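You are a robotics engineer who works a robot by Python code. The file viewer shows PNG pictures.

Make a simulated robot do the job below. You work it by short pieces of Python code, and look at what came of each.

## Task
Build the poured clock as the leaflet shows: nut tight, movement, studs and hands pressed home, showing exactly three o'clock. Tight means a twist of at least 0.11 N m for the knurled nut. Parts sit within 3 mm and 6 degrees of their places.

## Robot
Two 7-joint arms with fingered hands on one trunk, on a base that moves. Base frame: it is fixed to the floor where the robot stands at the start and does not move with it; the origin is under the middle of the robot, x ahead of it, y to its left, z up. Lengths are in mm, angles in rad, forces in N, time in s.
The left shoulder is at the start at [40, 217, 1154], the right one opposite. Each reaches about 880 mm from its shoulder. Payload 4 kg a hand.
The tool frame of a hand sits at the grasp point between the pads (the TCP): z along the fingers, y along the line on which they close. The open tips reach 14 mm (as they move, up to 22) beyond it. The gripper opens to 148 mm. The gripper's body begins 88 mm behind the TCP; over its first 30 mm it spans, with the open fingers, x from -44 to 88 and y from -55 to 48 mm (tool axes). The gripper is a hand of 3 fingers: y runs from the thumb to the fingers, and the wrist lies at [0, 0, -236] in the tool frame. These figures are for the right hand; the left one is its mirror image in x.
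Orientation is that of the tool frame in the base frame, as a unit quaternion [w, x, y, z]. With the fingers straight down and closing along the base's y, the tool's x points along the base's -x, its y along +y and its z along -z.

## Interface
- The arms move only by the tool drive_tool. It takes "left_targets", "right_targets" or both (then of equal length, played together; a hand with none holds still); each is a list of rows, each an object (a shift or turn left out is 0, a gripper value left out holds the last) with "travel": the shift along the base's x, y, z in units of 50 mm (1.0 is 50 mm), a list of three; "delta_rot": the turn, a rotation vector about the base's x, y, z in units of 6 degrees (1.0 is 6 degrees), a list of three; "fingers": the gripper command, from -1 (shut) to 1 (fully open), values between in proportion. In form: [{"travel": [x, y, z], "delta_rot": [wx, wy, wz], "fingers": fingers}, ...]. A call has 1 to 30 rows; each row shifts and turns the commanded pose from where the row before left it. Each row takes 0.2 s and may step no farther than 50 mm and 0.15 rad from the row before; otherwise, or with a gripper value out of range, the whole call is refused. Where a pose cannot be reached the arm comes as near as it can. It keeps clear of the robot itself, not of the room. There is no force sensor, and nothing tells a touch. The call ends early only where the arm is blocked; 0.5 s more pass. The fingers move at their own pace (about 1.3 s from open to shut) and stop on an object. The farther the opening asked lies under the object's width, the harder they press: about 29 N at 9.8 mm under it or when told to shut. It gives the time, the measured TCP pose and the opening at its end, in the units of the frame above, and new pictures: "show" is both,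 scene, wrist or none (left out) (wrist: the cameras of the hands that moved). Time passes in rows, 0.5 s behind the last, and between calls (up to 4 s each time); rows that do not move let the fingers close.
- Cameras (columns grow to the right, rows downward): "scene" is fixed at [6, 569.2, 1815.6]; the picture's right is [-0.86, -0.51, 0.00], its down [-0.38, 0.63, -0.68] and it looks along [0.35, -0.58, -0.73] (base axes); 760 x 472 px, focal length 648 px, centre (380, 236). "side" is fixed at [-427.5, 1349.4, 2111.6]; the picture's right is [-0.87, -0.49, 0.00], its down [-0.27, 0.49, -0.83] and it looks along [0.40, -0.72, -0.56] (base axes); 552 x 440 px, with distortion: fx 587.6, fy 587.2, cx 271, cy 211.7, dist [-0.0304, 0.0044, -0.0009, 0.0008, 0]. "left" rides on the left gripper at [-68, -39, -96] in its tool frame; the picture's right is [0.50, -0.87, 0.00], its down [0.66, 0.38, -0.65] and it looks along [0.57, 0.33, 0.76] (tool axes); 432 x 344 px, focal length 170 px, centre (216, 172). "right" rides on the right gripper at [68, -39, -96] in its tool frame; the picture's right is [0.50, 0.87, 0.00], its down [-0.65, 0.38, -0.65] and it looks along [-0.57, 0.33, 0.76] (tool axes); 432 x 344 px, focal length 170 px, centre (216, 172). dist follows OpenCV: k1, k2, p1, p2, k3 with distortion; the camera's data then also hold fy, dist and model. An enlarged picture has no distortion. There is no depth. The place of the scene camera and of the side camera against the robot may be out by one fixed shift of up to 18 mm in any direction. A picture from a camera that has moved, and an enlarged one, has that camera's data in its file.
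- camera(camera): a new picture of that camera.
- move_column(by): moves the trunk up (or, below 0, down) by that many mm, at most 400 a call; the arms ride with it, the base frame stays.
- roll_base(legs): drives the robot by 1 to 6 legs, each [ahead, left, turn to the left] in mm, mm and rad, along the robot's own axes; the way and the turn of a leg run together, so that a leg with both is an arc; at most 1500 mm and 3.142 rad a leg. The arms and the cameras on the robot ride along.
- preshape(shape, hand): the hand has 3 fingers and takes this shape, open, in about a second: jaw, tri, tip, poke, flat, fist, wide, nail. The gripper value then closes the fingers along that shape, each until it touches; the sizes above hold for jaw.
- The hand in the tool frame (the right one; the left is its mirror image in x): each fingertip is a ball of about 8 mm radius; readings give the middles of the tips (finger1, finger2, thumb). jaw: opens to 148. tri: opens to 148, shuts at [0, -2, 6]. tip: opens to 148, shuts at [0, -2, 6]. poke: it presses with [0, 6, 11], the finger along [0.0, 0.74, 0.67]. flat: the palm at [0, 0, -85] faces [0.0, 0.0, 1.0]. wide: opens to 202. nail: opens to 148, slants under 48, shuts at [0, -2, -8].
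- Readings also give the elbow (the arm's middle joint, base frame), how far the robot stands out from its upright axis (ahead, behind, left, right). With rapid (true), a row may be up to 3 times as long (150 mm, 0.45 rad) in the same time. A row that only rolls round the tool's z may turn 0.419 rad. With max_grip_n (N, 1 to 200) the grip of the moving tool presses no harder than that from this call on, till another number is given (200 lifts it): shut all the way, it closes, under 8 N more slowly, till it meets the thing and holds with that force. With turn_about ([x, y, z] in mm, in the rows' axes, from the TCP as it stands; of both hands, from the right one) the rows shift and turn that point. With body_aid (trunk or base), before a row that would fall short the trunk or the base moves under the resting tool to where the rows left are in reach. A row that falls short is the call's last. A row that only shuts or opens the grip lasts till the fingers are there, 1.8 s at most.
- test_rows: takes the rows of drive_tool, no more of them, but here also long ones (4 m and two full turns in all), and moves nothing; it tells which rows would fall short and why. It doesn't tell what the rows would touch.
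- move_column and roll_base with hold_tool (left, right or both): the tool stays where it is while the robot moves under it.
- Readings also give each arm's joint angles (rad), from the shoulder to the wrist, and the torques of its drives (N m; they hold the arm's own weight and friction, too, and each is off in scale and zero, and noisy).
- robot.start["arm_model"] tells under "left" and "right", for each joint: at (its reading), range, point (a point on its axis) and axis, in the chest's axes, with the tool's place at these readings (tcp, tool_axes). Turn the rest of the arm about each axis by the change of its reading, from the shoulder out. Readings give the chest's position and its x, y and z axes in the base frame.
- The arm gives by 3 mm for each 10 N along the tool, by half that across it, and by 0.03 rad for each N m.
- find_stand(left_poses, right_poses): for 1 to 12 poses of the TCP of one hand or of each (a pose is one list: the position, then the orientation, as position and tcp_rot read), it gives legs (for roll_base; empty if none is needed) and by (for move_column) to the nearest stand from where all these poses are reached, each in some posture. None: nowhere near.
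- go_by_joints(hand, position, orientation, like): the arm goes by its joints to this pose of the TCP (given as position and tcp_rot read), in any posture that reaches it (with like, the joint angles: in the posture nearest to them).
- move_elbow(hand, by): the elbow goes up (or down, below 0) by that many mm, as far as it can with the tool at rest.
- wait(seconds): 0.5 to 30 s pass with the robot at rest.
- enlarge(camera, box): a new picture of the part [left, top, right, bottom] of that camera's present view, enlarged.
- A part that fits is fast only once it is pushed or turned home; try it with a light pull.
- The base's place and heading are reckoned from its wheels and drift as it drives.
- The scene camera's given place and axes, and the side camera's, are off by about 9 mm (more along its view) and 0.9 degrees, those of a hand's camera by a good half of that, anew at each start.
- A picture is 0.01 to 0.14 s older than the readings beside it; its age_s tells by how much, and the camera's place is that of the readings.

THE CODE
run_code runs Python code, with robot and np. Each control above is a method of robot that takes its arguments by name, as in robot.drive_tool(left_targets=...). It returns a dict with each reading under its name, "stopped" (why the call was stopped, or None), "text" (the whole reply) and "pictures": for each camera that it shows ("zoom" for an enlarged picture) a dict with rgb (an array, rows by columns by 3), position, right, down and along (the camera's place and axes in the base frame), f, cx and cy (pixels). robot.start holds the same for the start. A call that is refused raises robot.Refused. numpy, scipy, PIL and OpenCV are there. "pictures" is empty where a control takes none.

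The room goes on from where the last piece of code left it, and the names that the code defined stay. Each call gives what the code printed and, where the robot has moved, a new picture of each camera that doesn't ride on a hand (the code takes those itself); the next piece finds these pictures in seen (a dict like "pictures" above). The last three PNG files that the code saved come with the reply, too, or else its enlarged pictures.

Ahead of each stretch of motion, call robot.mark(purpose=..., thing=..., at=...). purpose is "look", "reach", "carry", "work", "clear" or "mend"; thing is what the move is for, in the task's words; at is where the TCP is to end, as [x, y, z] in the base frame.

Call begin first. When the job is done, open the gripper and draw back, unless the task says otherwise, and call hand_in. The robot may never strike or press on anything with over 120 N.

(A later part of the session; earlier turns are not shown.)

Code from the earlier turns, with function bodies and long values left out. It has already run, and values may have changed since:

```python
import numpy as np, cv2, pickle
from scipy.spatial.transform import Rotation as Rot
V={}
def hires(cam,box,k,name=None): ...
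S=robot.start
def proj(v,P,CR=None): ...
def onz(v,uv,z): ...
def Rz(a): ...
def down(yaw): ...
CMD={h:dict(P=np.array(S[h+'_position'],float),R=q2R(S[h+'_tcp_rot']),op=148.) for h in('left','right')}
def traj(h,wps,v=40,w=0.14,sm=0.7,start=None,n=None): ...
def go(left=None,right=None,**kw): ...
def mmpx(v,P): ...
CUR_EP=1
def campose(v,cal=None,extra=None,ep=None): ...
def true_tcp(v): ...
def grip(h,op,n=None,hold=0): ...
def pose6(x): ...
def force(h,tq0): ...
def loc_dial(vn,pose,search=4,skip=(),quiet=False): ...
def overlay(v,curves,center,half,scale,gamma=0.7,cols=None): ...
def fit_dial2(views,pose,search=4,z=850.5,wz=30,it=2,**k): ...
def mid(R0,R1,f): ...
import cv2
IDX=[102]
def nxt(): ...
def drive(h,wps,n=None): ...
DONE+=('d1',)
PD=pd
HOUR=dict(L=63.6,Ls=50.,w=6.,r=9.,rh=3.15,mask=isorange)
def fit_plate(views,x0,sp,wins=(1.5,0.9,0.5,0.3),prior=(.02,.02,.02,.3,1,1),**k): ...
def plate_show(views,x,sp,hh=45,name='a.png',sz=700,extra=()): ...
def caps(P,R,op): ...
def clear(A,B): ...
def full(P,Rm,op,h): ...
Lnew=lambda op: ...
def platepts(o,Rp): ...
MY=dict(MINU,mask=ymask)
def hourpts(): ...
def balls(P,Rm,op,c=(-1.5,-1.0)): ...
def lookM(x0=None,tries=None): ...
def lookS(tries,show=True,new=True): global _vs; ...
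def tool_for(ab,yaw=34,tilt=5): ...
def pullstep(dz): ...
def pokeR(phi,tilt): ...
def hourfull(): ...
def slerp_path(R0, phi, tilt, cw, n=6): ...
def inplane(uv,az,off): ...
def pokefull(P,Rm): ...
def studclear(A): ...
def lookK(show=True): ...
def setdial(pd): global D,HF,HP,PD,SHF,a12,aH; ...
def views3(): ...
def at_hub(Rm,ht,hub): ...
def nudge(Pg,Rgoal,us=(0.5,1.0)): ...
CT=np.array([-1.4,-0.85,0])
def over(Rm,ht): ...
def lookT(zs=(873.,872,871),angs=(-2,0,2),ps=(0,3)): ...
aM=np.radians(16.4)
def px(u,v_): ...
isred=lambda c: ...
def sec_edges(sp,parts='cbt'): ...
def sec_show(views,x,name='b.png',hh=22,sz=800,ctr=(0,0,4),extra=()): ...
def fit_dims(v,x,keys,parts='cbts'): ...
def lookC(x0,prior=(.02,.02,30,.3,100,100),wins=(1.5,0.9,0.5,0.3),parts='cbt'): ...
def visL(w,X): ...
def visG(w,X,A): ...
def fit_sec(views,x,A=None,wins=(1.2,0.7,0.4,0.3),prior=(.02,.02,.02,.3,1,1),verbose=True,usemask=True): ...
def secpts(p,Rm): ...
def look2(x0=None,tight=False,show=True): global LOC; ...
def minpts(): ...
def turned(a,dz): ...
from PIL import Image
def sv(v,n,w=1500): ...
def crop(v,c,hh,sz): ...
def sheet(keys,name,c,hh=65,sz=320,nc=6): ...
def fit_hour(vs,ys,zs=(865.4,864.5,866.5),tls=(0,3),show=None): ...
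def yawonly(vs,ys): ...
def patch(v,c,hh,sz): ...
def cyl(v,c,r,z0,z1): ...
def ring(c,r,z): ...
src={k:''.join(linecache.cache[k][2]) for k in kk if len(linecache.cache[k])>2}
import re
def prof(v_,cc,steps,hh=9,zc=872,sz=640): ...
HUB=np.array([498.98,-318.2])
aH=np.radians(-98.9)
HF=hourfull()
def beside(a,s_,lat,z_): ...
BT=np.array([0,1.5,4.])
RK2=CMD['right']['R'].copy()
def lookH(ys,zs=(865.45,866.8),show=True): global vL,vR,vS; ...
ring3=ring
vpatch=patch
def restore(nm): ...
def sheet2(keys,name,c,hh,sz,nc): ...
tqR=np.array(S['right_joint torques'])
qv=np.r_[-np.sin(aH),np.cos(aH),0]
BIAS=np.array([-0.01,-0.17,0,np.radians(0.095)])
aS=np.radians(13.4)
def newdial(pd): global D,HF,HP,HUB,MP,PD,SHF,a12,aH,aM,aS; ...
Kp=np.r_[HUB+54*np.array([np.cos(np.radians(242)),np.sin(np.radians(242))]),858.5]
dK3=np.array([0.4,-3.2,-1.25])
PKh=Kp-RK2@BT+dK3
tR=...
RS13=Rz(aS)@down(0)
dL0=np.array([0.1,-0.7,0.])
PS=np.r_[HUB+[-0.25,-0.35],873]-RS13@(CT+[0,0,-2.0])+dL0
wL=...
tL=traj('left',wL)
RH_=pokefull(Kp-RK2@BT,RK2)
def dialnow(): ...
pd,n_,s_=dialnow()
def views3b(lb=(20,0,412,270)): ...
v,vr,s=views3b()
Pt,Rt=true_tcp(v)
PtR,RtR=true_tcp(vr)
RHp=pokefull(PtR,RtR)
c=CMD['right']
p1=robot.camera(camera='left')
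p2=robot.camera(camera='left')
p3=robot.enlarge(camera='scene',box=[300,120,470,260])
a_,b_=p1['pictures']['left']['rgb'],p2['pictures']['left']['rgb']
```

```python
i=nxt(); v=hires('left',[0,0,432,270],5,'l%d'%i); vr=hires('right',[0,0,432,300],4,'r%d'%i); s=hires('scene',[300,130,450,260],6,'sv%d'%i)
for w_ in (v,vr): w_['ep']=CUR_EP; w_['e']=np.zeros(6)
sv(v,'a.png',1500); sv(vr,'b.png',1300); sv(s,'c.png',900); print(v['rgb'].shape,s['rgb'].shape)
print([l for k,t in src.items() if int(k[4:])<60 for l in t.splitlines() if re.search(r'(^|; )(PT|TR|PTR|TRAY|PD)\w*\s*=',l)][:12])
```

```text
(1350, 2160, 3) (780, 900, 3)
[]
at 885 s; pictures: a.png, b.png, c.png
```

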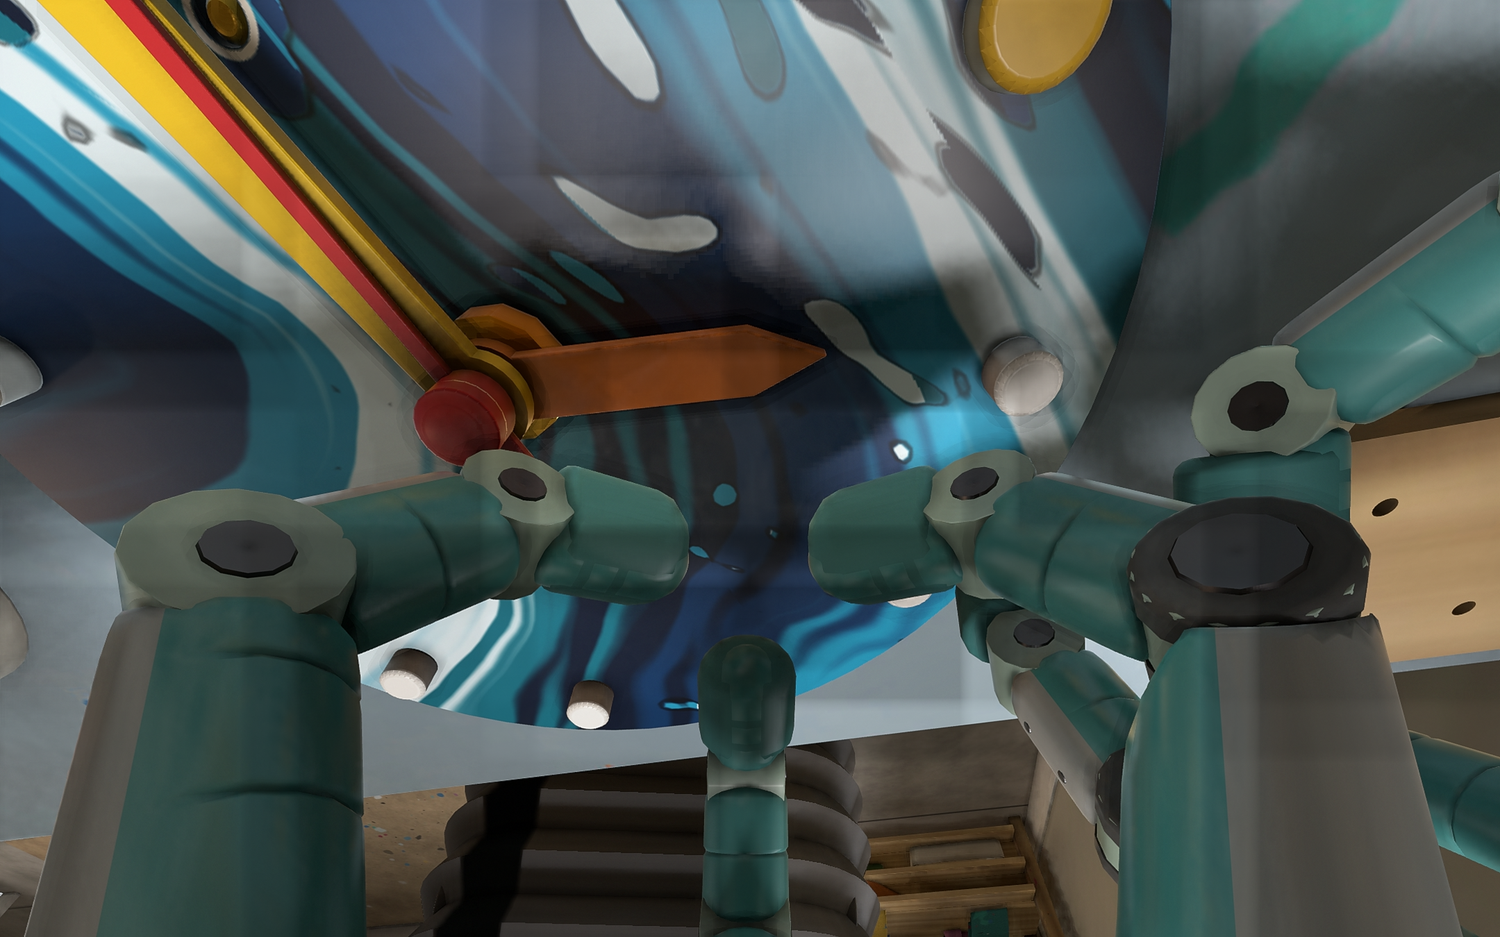

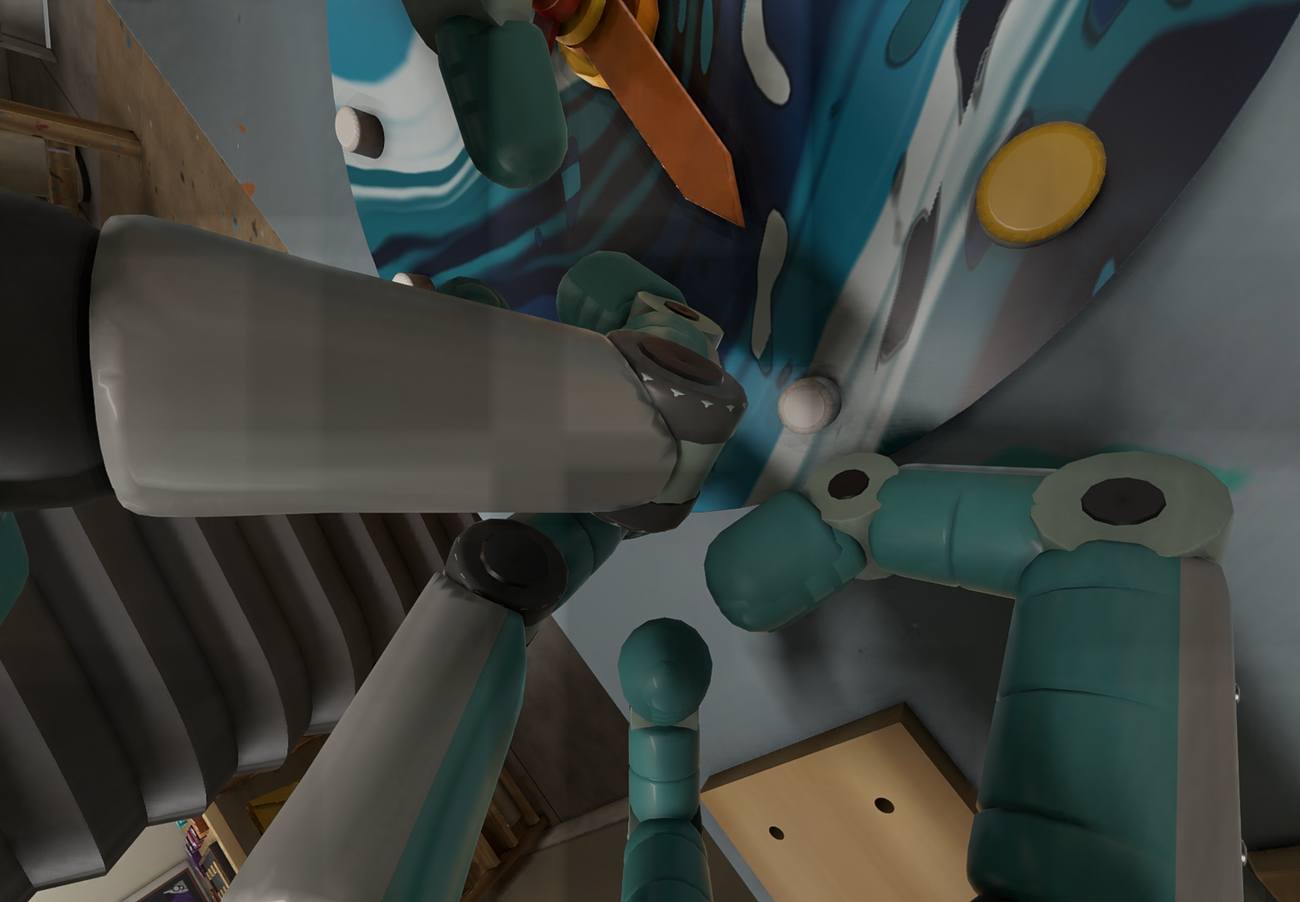

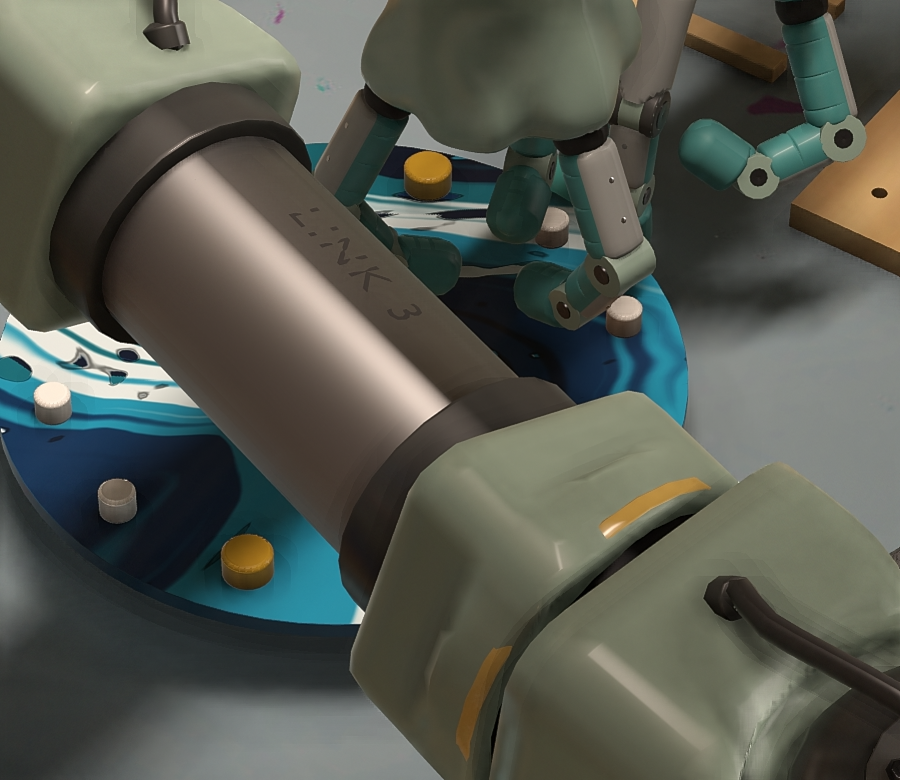

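```python
g3=onz(s,np.array([428,167.]),860.2); g9=onz(s,np.array([247,549.]),860.2); print(g3,g9)
pd=np.r_[(g3[:2]+g9[:2])/2,850.47,np.arctan2(*(g9-g3)[1::-1])-np.pi/2,0,0]; print(pd[:2],np.degrees(pd[3]))
for _ in range(3): pd,res,n=fit_dial2([s],pd,z=850.47,skip=DONE); print(pd[:3],np.degrees(pd[3:]),n)
newdial(pd); loc_dial('l%d'%i,PD,skip=DONE); loc_dial('r%d'%i,PD,skip=DONE)
Pt,Rt=true_tcp(v); PtR,RtR=true_tcp(vr); print('left cmd-true',CMD['left']['P']-Pt,'right',CMD['right']['P']-PtR)
p0=robot.start['pictures']['scene']; print(robot.start['pictures'].keys())
print([k for k in V][:25])
im=cv2.resize(p0['rgb'][130:260,310:470],None,fx=6,fy=6,interpolation=cv2.INTER_CUBIC); Image.fromarray(im).save('a.png')
print([(k,l[:140]) for k,t in src.items() if int(k[4:])<80 for l in t.splitlines() if 'tray' in l.lower()][:14])
```

```text
[ 563.79 -378.95  860.2 ] [ 513.86 -176.59  860.2 ]
[ 538.83 -277.77] 13.858023381878436
[ 538.63 -277.58  850.47] [13.93 -0.04  0.13] [8]
[ 538.63 -277.58  850.47] [13.95 -0.04  0.11] [8]
[ 538.63 -277.58  850.47] [13.96 -0.03  0.1 ] [8]
dial [ 538.64 -277.41] 13.87 hub [ 538.27 -278.19]
l366 n 11 med 0.10 max 0.74 e [ 0.11  0.05  0.24 -0.64 -1.24 -4.08]
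r366 n 9 med 0.13 max 0.39 e [-0.25  1.25  0.7  -1.25  0.69 -1.05]
left cmd-true [ 0.8  -1.45  0.63] right [ 0.41 -1.91 -2.05]
dict_keys(['scene', 'right', 'left', 'side'])
['r0', 'sc0a', 'sc0b', 'sd0', 'l0', 'r0b', 'sd0b', 'sc0c', 'tmp', 'tmp2', 'l1', 'sc1', 'r1', 'r2', 'l2', 'sc2', 'r3', 'r4g', 'r5', 'sc5', 'r5f', 'r6', 'sc6', 'r7', 'sc7']
[('code35', "# tray model: centre, yaw, z of the holder's top; wall rectangles in the tray frame"), ('code35', 'def tray_edges(a=28.5,t=4.0,g=7.0,l=13.5):'), ('code35', 'def measure_tray(v,pose,win=1.2,E=None):'), ('code35', '    for A,B,nn in (E or tray_edges()):'), ('code35', 'def fit_tray(views,pose,win=1.5,fixz=False,it=3):'), ('code35', '        M=[(v,measure_tray(v,pose,win if k==0 else 0.9)) for v in views]'), ('code35', "TR,w_,e_,n_=fit_tray([V['r1'],V['r2'],V['sc2']],[494.3,-295.7,832.5,np.radians(-4.1)],win=2)"), ('code35', '    p,w_,e_,n_=fit_tray([V[k]],TR,fixz=True); print(k,p[:3],np.degrees(p[3]),w_,e_,n_)'), ('code37', "TR,w_,e_,n_=fit_tray([V['r1'],V['r2'],V['sc2']],TR); print(TR[:3],np.degrees(TR[3]))"), ('code37', '    p,w_,e_,n_=fit_tray([V[k]],TR,fixz=True); print(k,p[:3],np.degrees(p[3]),w_,e_,n_)'), ('code38', "TR,w_,e_,n_=fit_tray([V['r1'],V['r2'],V['sc2']],TR); print(TR[:3],np.degrees(TR[3]))"), ('code38', 'def tray_segs(pose,a=28.75,t=4.1):'), ('code38', '    R=Rz(pose[3]); return [(R@np.r_[A,0]+pose[:3],R@np.r_[B,0]+pose[:3]) for A,B,nn in tray_edges(a,t)]'), ('code38', "V['r5f']['e']=np.zeros(6); im=draw_segs(V['r5f'],tray_segs(TR))")]
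at 885 s; pictures: a.png
```

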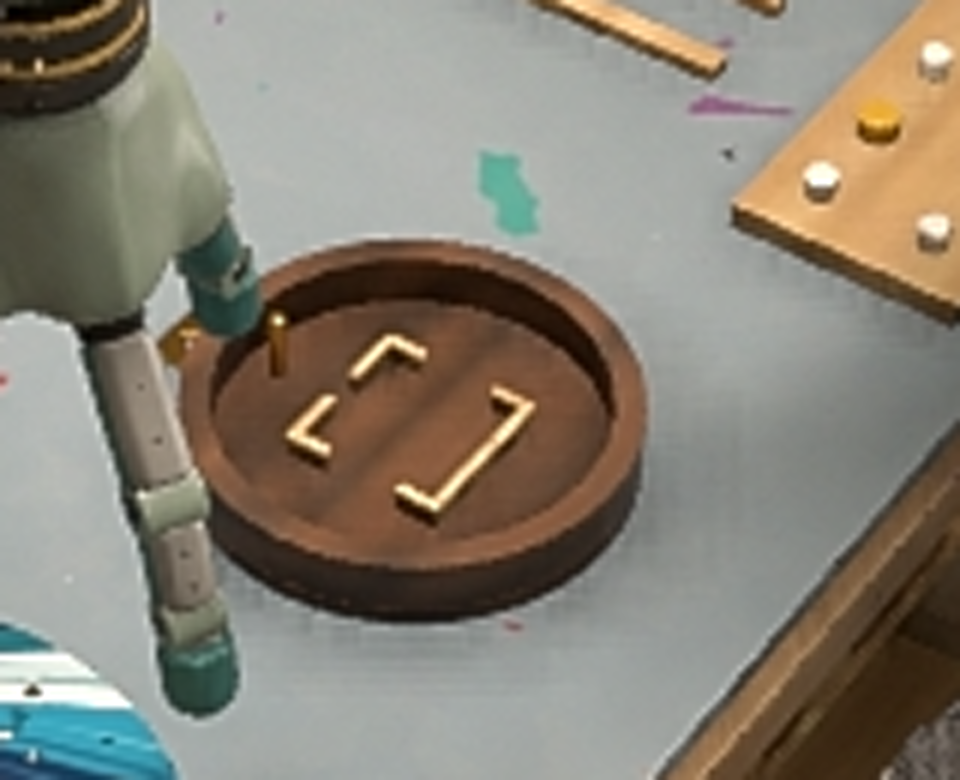

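```python
best=None
for y0 in (-2,0,2):
    xs,Rs_,n_,m_=fit_sec([v,vr],np.r_[HUB,873,aS+np.radians(y0),0,0],A=caps(Pt+Rt@CT,Rt,26),wins=(1.2,0.6,0.4,0.3),prior=(.3,.3,.5,1,1,1),usemask=False)
    if best is None or (m_+.02)/n_**2<best[0]: best=((m_+.02)/n_**2,xs)
xs=best[1]; print('second: angle %.2f'%np.degrees(PD[3]-xs[3]),'base-hub',xs[:2]-HUB)
xm,Rm_=fit_plate([v],np.r_[HUB,871.3,aM,0,0],MY,wins=(1.0,0.6,0.4,0.3),prior=(1,1,1,.3,5,5),smin=15,hole=False); print('minute %.2f'%np.degrees(PD[3]-xm[3]))
xo=fit_hour([v,vr],(np.degrees(aH),),zs=(865.45,),tls=(0,))
sec_show([v],xs,'a.png',sz=900,hh=45,ctr=(25,0,0)); plate_show([v,vr],xo,HOUR,hh=42,name='b.png',sz=650)
```

```text
pos [ 538.17 -277.75  871.66] yaw 12.0 tilt [0.31 0.91] n [72, 2] med 0.031
pos [ 538.14 -277.7   871.6 ] yaw 13.4 tilt [0.41 1.03] n [63, 1] med 0.038
pos [ 538.14 -277.67  871.58] yaw 13.8 tilt [0.45 0.95] n [64, 1] med 0.035
second: angle 1.91 base-hub [-0.1   0.44]
pos [ 538.4  -277.94  871.29] yaw 15.4 tilt deg [-1.02 -0.64] n [55] med 0.026
minute -1.58
pos [ 537.95 -277.84  864.15] yaw -99.2 tilt deg [-0.6   1.11] n [52, 51] med 0.026 | angle 113.1 tip z 865.01
at 885 s; pictures: a.png, b.png
```

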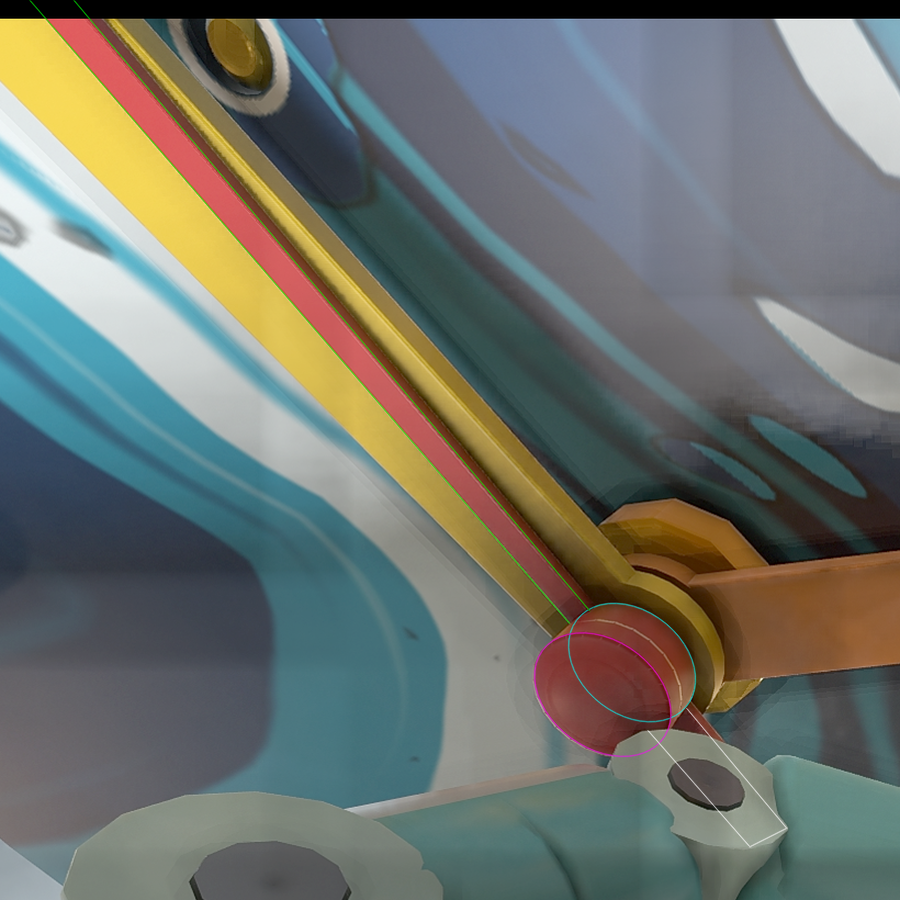

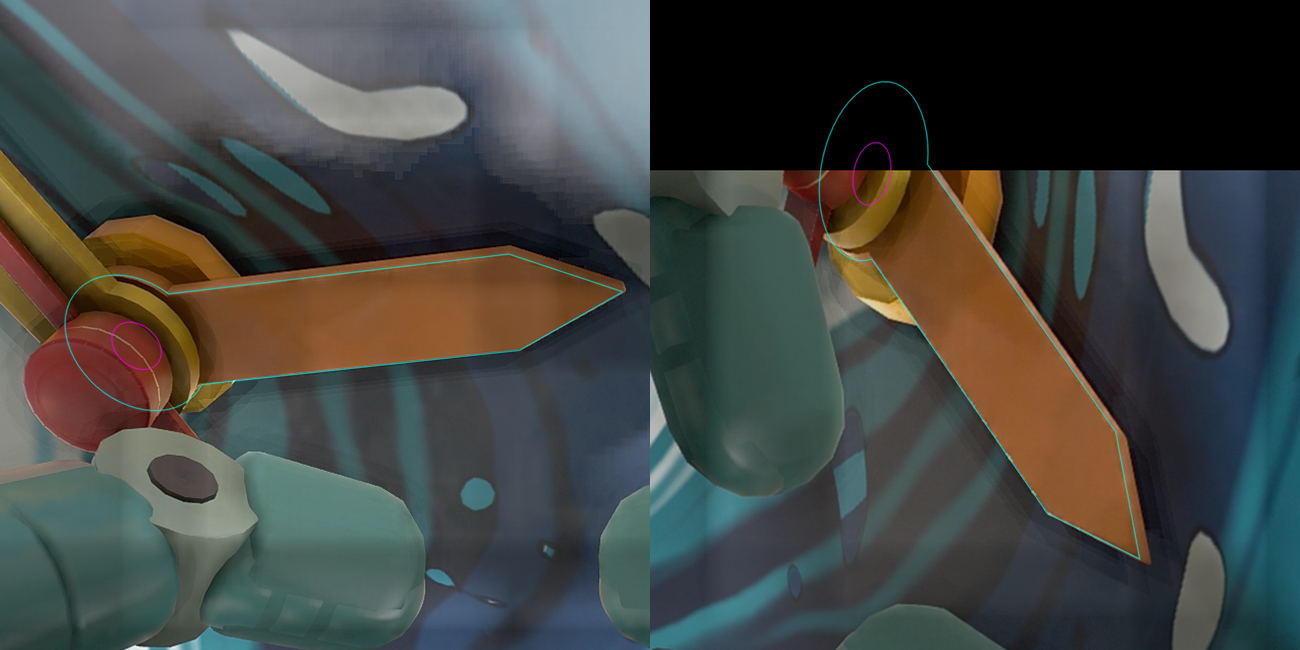

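```python
c=CMD['left']; dL0=np.array([0.8,-1.3,0.4]); RS13=Rz(aS)@down(0); PS=np.r_[HUB,873]-RS13@(CT+[0,0,-2.0])+dL0
tL=traj('left',[dict(P=np.r_[(c['P'][:2]+PS[:2])/2,c['P'][2]+6],R=RS13,op=26,v=16),dict(P=PS+[0,0,14],v=12),dict(P=PS+[0,0,6],v=5)],sm=0.55)
CAP=(np.array([[*HUB,875.],[*HUB,878.]]),np.array([7.,7.]))
print([round(clear(balls(p['P']-dL0,p['R'],26),CAP),1) for p in tL])
robot.mark(purpose='mend',thing='second hand',at=PS.tolist())
if min(clear(balls(p['P']-dL0,p['R'],26),CAP) for p in tL)>1.5: go(left=tL)
def lookL1(x0,op=None,show=True,prior=(.4,.4,1.5,1,1,1),box=(20,0,412,270)):
    i=nxt(); v=hires('left',list(box),5,'l%d'%i); loc_dial('l%d'%i,PD,skip=DONE); Pt,Rt=true_tcp(v); best=None
    for y0 in (-1.5,0,1.5):
        xs,Rs_,n_,m_=fit_sec([v],x0+[0,0,0,np.radians(y0),0,0],A=caps(Pt+Rt@CT,Rt,S['left_opening']),wins=(1.5,1.0,0.6,0.4,0.3),prior=prior,usemask=S['left_opening']<14,verbose=False)
        if best is None or (m_+.02)/n_**2<best[0]: best=((m_+.02)/n_**2,xs,Rs_,n_,m_)
    _,x,R,n_,m_=best
    print('n',n_,'med %.3f'%m_,'base',x[:3],'-hub',x[:2]-HUB,'from 12 %.2f'%np.degrees(PD[3]-x[3]),'tilt',np.degrees(x[4:]),'| in tool',Rt.T@(x[:3]-Pt),'cmd-true',CMD['left']['P']-Pt,'op',S['left_opening'])
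    if show: sec_show([v],x,'a.png',sz=900,hh=40,ctr=(18,0,0))
    return v,x,R,Pt,Rt
v,x,R,Pt,Rt=lookL1(np.r_[HUB,873,aS,0,0])
```

```text
[np.float64(19.7), np.float64(11.9), np.float64(6.9), np.float64(6.0), np.float64(9.0), np.float64(10.3), np.float64(8.7), np.float64(8.0)]
l367 n 21 med 0.06 max 0.53 e [-0.33 -0.3   0.31 -1.24  2.38 -2.52]
n 132 med 0.060 base [ 537.94 -277.75  871.54] -hub [-0.33  0.43] from 12 1.88 tilt [0.89 0.9 ] | in tool [-0.61 -0.9   5.27] cmd-true [ 0.35 -1.96  0.58] op 26.0
at 887 s; pictures: scene, side, a.png
```

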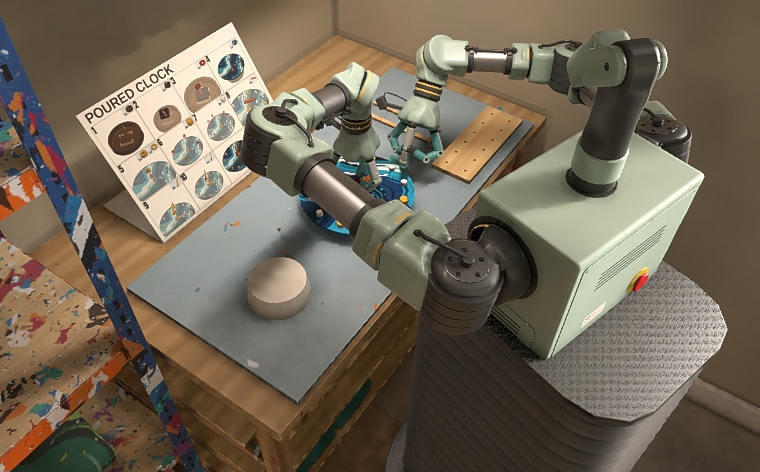

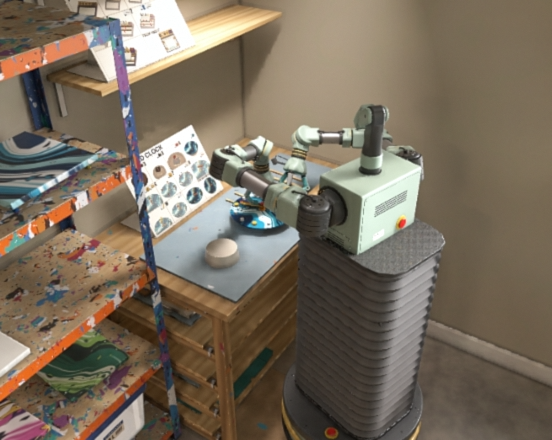

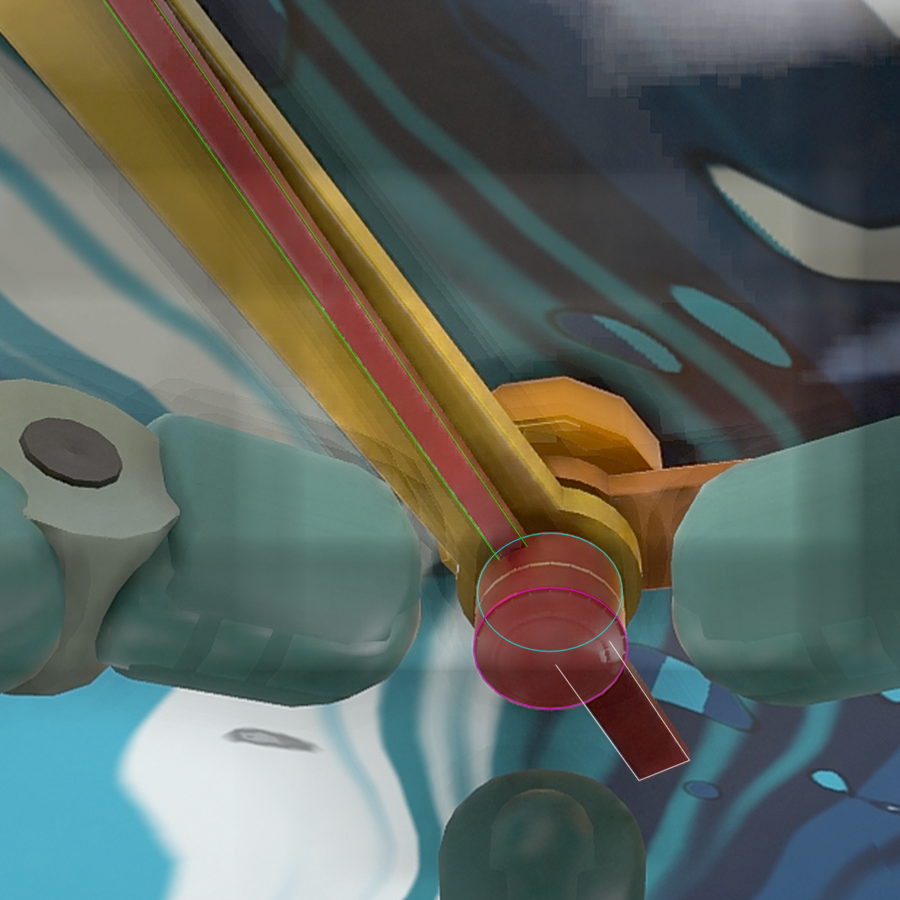

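```python
i=IDX[0]; vr=hires('right',[100,0,300,130],6,'r%d'%i); vr['ep']=CUR_EP; vr['e']=V['r366']['e'].copy(); s=hires('scene',[320,150,400,225],6,'sc%d'%i)
vs=[V['l366'],V['l367']]
for z0 in (871.6,873.0):
    xx,Rr_,n_,m_=fit_sec(vs,np.r_[HUB+([0.5,0.1] if z0>872 else [-0.2,0.4]),z0,x[3],0.01,0.015],A=None,wins=(0.8,0.5,0.3),prior=(.02,.02,.02,1,1,1),usemask=False)
xm,Rm_=fit_plate(vs,np.r_[HUB,871.3,aM,0,0],MY,wins=(1.0,0.6,0.4,0.3),prior=(.02,.02,.02,.3,1,1),smin=12,hole=False)
ims=[]
for v_ in (V['l366'],V['l367'],vr):
    cc=xx[:2]; Ls_=[ring3(xm[:2],9,xm[2]),ring3(cc,7,xx[2]),ring3(cc,7,xx[2]+8.8)]
    c_=np.r_[cc,874]; h=int(16/mmpx(v_,c_)); ims.append(cv2.resize(overlay(v_,[proj(v_,o) for o in Ls_],proj(v_,c_),h,325/h,gamma=0.6)[0],(650,650)))
Image.fromarray(np.hstack(ims)).save('a.png'); sv(s,'b.png'); print(HUB)
```

```text
pos [ 538.18 -277.81  871.81] yaw 12.0 tilt [0.63 1.04] n [74, 132] med 0.066
pos [ 538.17 -277.81  871.79] yaw 12.0 tilt [0.62 1.05] n [74, 131] med 0.064
pos [ 538.47 -277.9   871.27] yaw 14.0 tilt deg [-1.54 -3.01] n [55, 35] med 0.058
[ 538.27 -278.19]
at 887 s; pictures: a.png, b.png
```

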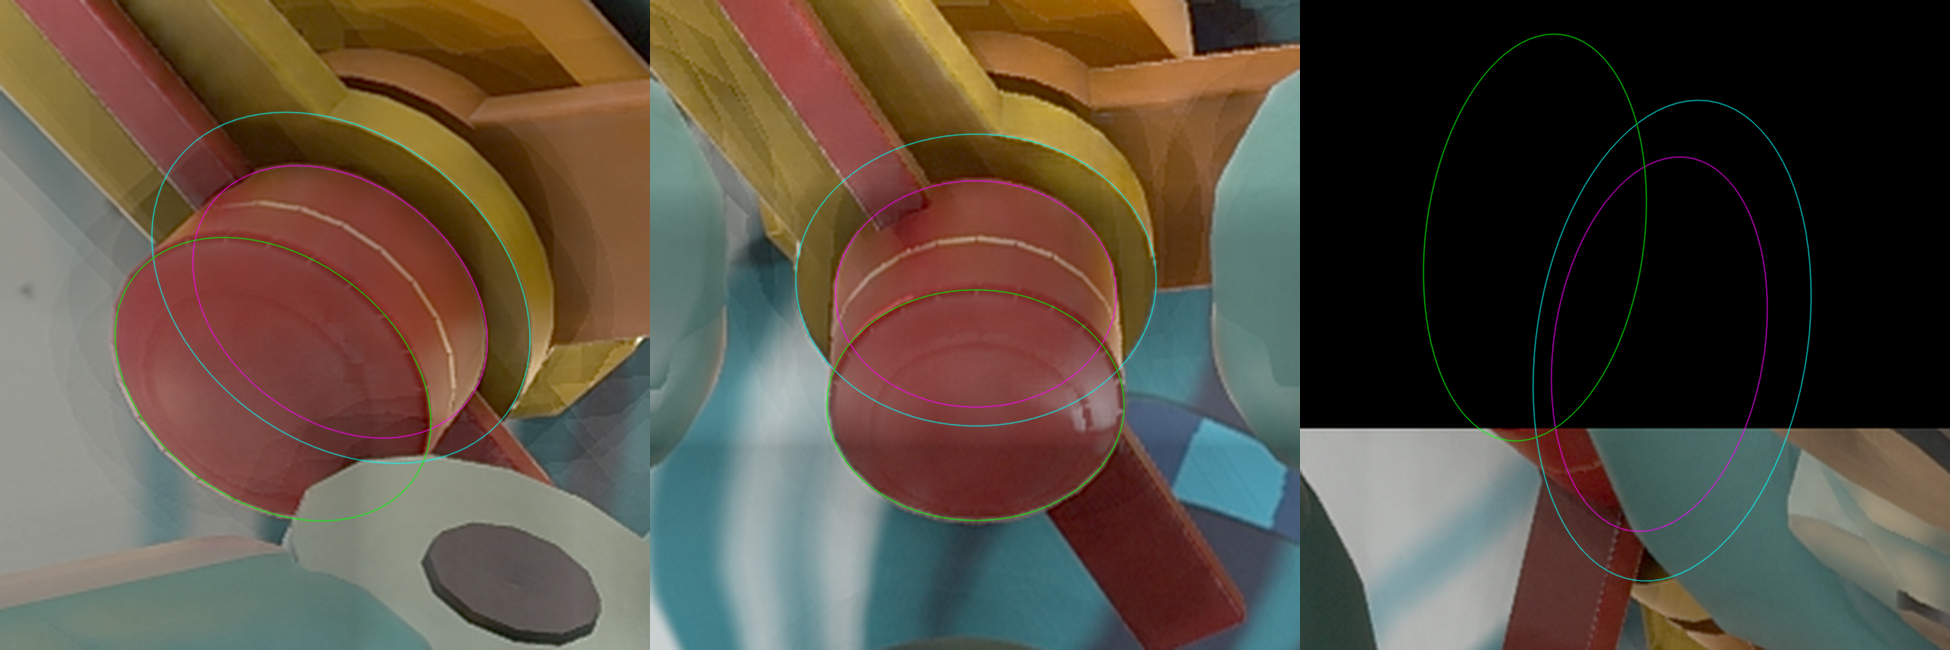

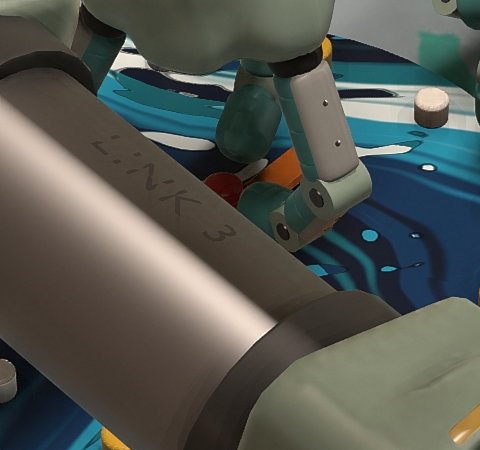

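```python
def stack(v_,cc,sz=640,hh=20,zc=862,dz=0):
    Ls_=[ring3(cc,12.8,859.4+dz),ring3(cc,12.8,852.0+dz),ring3(cc,9,865.45+dz),ring3(cc,9,861.45+dz),ring3(cc,9,871.3+dz)]
    c_=np.r_[cc,zc]; im=np.ascontiguousarray(vpatch(v_,c_,hh,sz)); uv0=proj(v_,c_); k=sz/(2*hh/mmpx(v_,c_))
    for o,col in zip(Ls_,((0,255,255),(0,255,255),(0,255,0),(0,255,0),(255,0,255))): cv2.polylines(im,[np.round(((proj(v_,o)-uv0)*k+sz/2-0.5)*8).astype(np.int32)],False,col,1,cv2.LINE_AA,3)
    return im
c_old=np.array([498.98,-318.2])
Image.fromarray(np.vstack([np.hstack([stack(V[k],c_old) for k in('l357','r361','sc357')]),np.hstack([stack(V[k],HUB) for k in('l366','l367','r366')])])).save('a.png')
for k in ('l366','l367'):
    o=loc_dial(k,PD,skip=DONE); print({n:np.round(P[:2]).tolist() for n,(P,uv) in o.items()})
```

```text
l366 n 11 med 0.10 max 0.74 e [ 0.1   0.06  0.26 -0.68 -1.32 -4.19]
{'t1': [-49.0, -23.0], 't4': [-60.0, -63.0], 't11': [-112.0, 29.0], 't12': [1.0, -52.0], 't19': [-49.0, -75.0], 't24': [-34.0, -97.0], 't25': [-9.0, -92.0], 't27': [64.0, 32.0], 't31': [15.0, -33.0], 't36': [-103.0, 38.0], 't41': [-35.0, -68.0]}
l367 n 21 med 0.06 max 0.48 e [-0.33 -0.29  0.31 -1.32  2.37 -2.51]
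{'t0': [93.0, 25.0], 't3': [-111.0, 16.0], 't5': [77.0, 29.0], 't8': [-56.0, -6.0], 't9': [-24.0, -60.0], 't11': [-112.0, 29.0], 't12': [1.0, -52.0], 't23': [104.0, 40.0], 't24': [-34.0, -97.0], 't25': [-9.0, -92.0], 't26': [14.0, -84.0], 't27': [64.0, 32.0], 't30': [-67.0, -29.0], 't31': [15.0, -33.0], 't32': [46.0, -50.0], 't33': [30.0, -87.0], 't34': [8.0, -18.0], 't36': [-103.0, 38.0], 't38': [1.0, -32.0], 't39': [37.0, -72.0], 't43': [-68.0, -12.0]}
at 887 s; pictures: a.png
```

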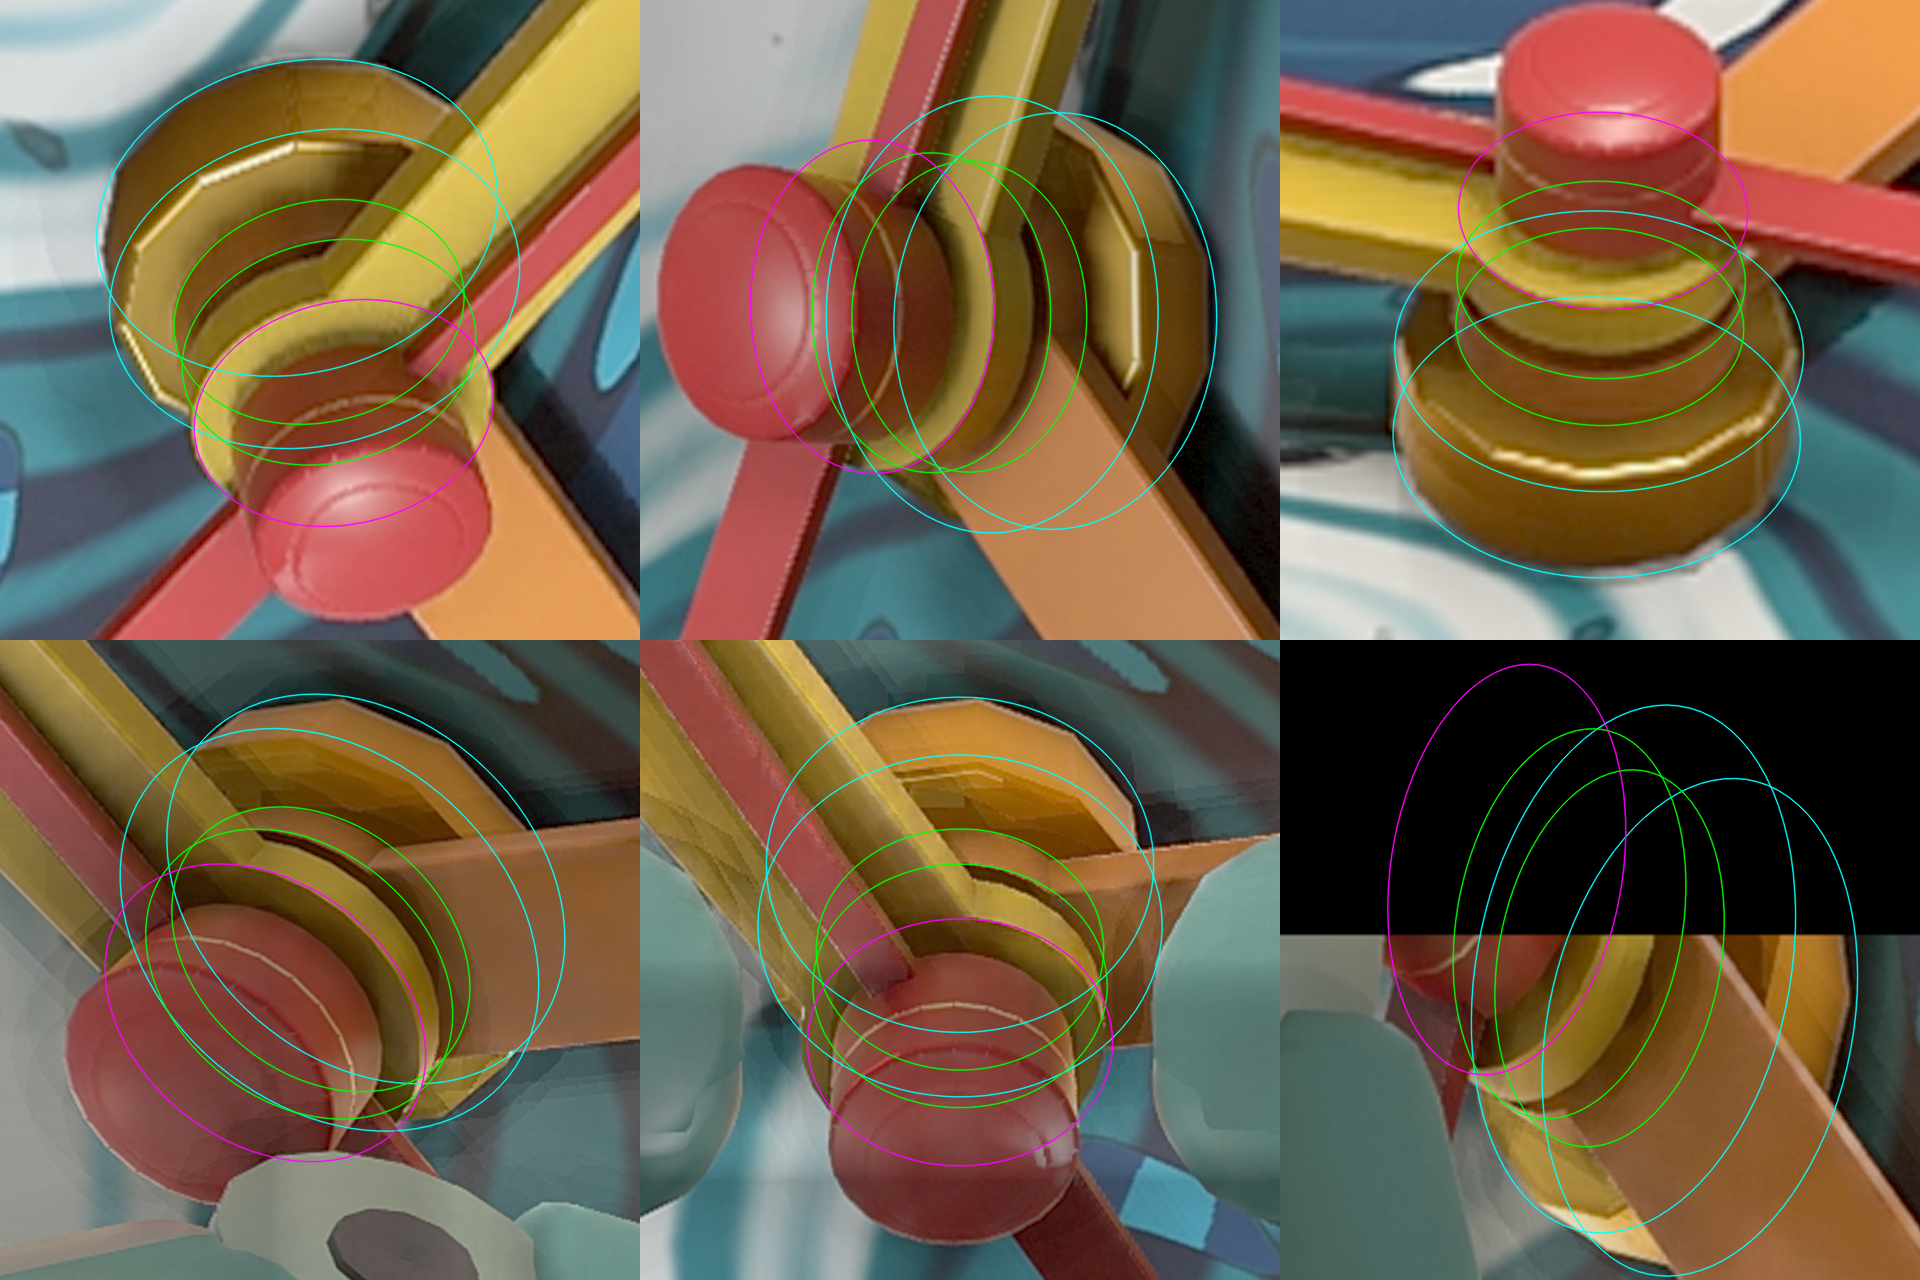

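```python
i=nxt(); vr=hires('right',[60,0,400,200],6,'r%d'%i); loc_dial('r%d'%i,PD,skip=DONE)
s=hires('scene',[320,150,400,225],6,'sc%d'%i)
C1=campose(V['l367'])[0]; xa=xx.copy(); d_=(C1-xa[:3]); xb=xa.copy(); xb[:3]+=d_*(873.0-xa[2])/d_[2]; print(xa[:3],xb[:3]-np.r_[HUB,0])
def secl(x_):
    R_=pose6(x_); T_=lambda P:np.array(P,float)@R_.T+x_[:3]
    return [T_(ring3([0,0],7,0)),T_(ring3([0,0],7,4.9)),T_(ring3([0,0],7,8.8)),T_([[-6.3,3,2],[-24.85,3,2],[-24.85,-3,2],[-6.3,-3,2]]),T_([[-24.85,-3,0],[-6.3,-3,0]]),T_([[7,1.5,2],[92,1.5,2],[92,-1.5,2],[7,-1.5,2]])]
def ov(v_,Ls_,c_,hh,sz=640,col=(0,255,255)):
    im=np.ascontiguousarray(vpatch(v_,c_,hh,sz)); uv0=proj(v_,c_); k=sz/(2*hh/mmpx(v_,c_))
    for o in Ls_: cv2.polylines(im,[np.round(((proj(v_,o)-uv0)*k+sz/2-0.5)*8).astype(np.int32)],False,col,1,cv2.LINE_AA,3)
    return im
Image.fromarray(np.vstack([np.hstack([ov(vr,secl(x_),np.r_[HUB+[-12,-3],873],14),ov(V['l366'],secl(x_),np.r_[HUB,875],12),ov(s,secl(x_),np.r_[HUB,878],12)]) for x_ in (xa,xb)])).save('a.png')
```

```text
r368 n 16 med 0.03 max 0.51 e [-0.23  1.24  0.53 -1.06  1.44 -2.7 ]
[ 538.17 -277.81  871.79] [  0.76   0.11 873.  ]
at 887 s; pictures: a.png
```

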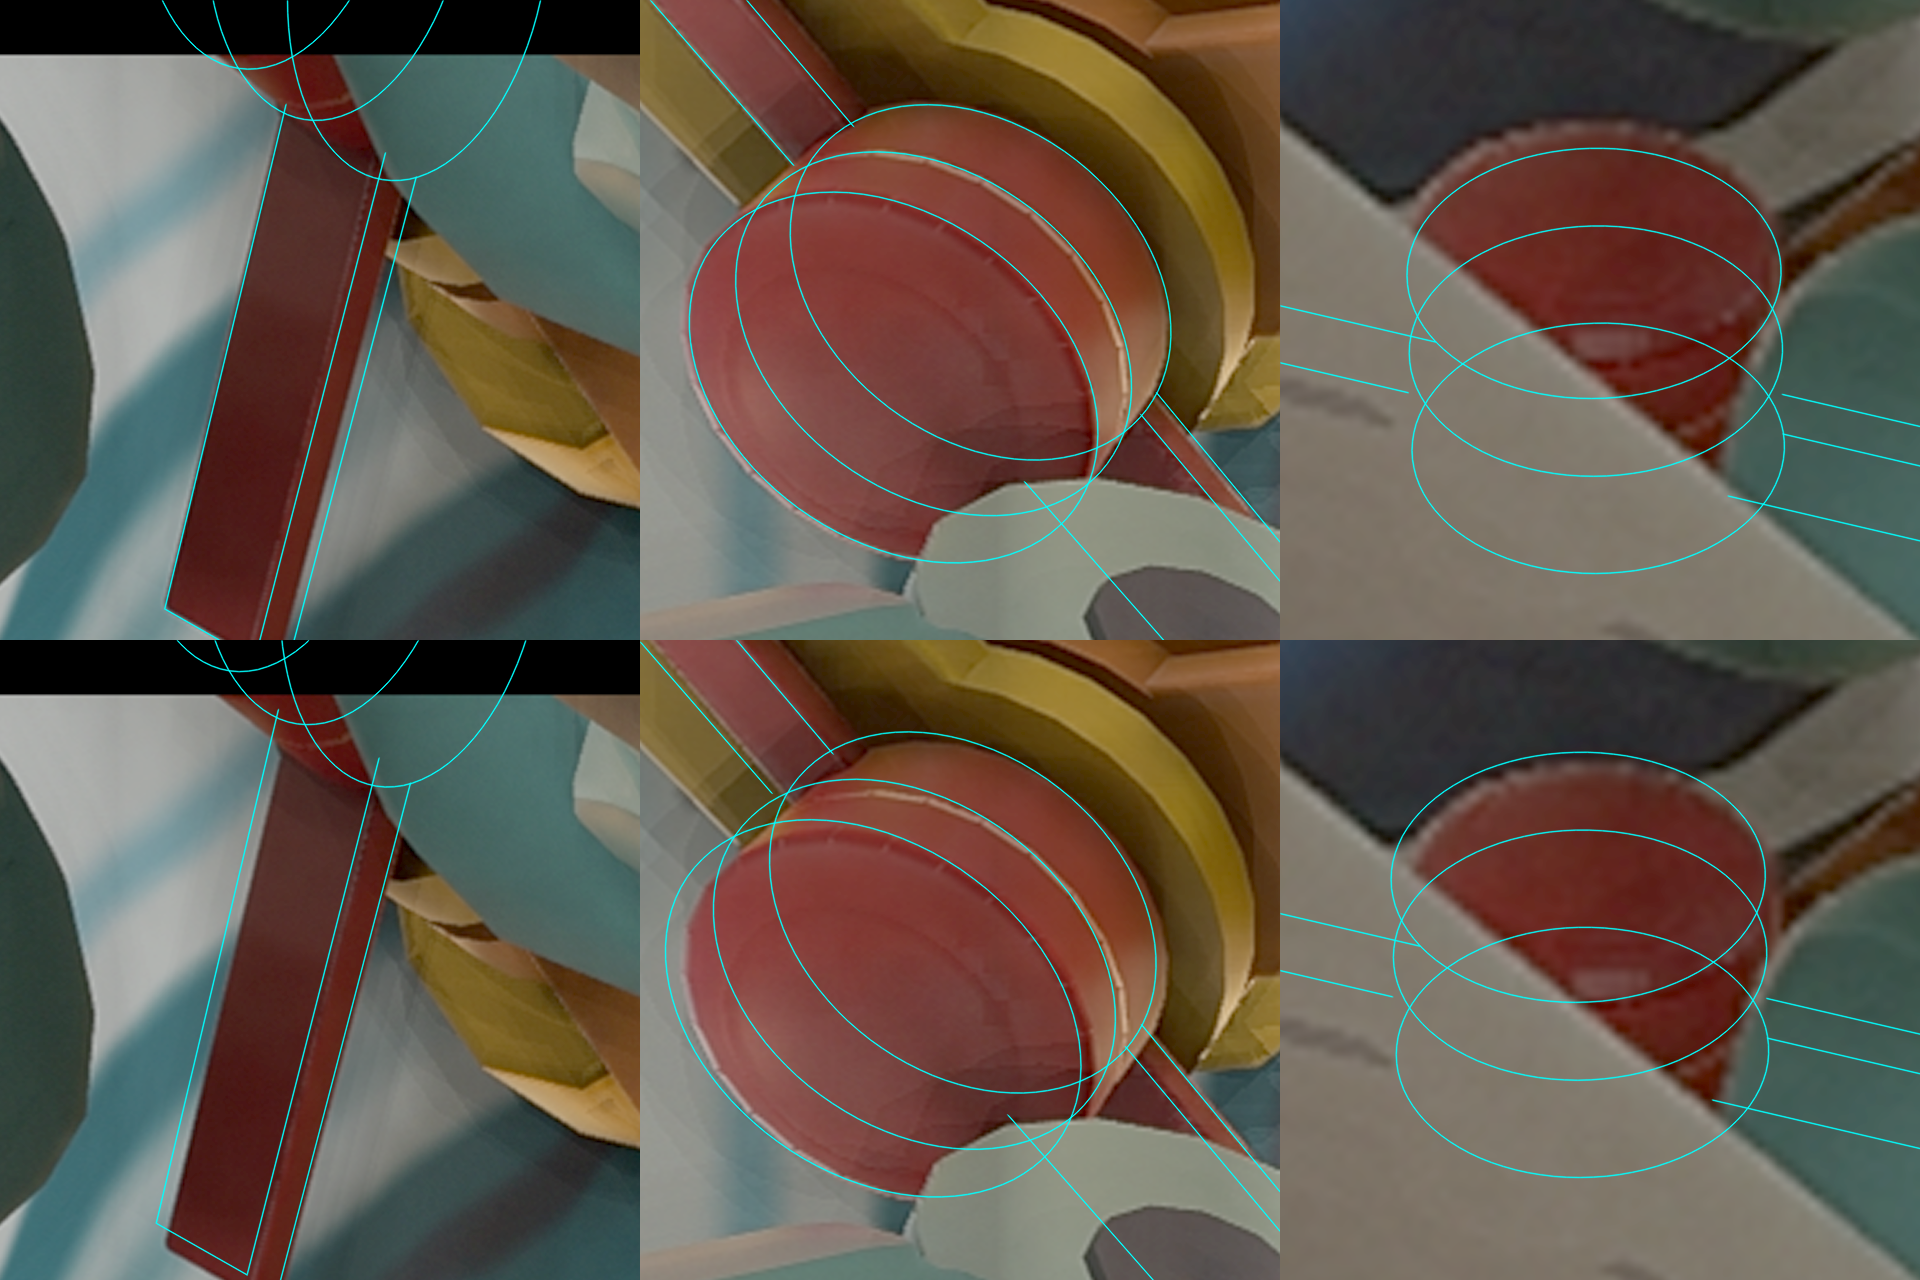

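```python
xx,Rr_,n_,m_=fit_sec([V['l366'],V['l367'],vr,s],np.r_[xa[:2],872.2,xa[3:]],A=None,wins=(0.8,0.5,0.3),prior=(.02,.02,.02,1,1,1),usemask=False)
c=CMD['left']; e=Rt@(Rt.T@(xx[:3]-Pt)-(CT+[0,0,-2.0])); print(e)
robot.mark(purpose='mend',thing='second hand',at=(c['P']+e).tolist())
drive('left',[dict(P=c['P']+[e[0],e[1],e[2]*u],R=c['R'],op=o) for u,o in ((0.35,25.5),(0.75,25),(1.0,24))],n=4)
grip('left',0,n=4,hold=1); print(S['left_opening'],S['left_fingertips'])
c=CMD['left']
drive('left',[dict(P=c['P']+[0,0,z_],R=c['R'],op=0) for z_ in (1.5,4.0,7.5,11)])
x0=xx.copy(); x0[2]+=12.5
v,x,R,Pt,Rt=lookL1(x0,prior=(.5,.5,.05,1,1,1)); print(Rot.from_matrix(Rt.T@R@down(0)).as_euler('xyz',degrees=True))
```

```text
pos [ 538.23 -277.88  871.89] yaw 12.0 tilt [0.43 0.94] n [72, 134, 25, 13] med 0.072
[-0.49 -0.34 -6.92]
11.9 [[-11.4, 7.1, -7.6], [10.6, 6.8, -9.6], [0.8, -13.6, -7.9]]
l369 n 21 med 0.08 max 0.33 e [-0.14 -0.09  0.11 -2.54  1.89 -3.66]
n 72 med 0.051 base [ 538.2  -278.47  882.78] -hub [-0.07 -0.29] from 12 4.70 tilt [-1.98 -6.78] | in tool [-1.4  -1.12 -1.5 ] cmd-true [ 0.44 -1.62  0.2 ] op 11.1
[ 3.02 -6.53  2.78]
at 891 s; pictures: scene, side, a.png
```

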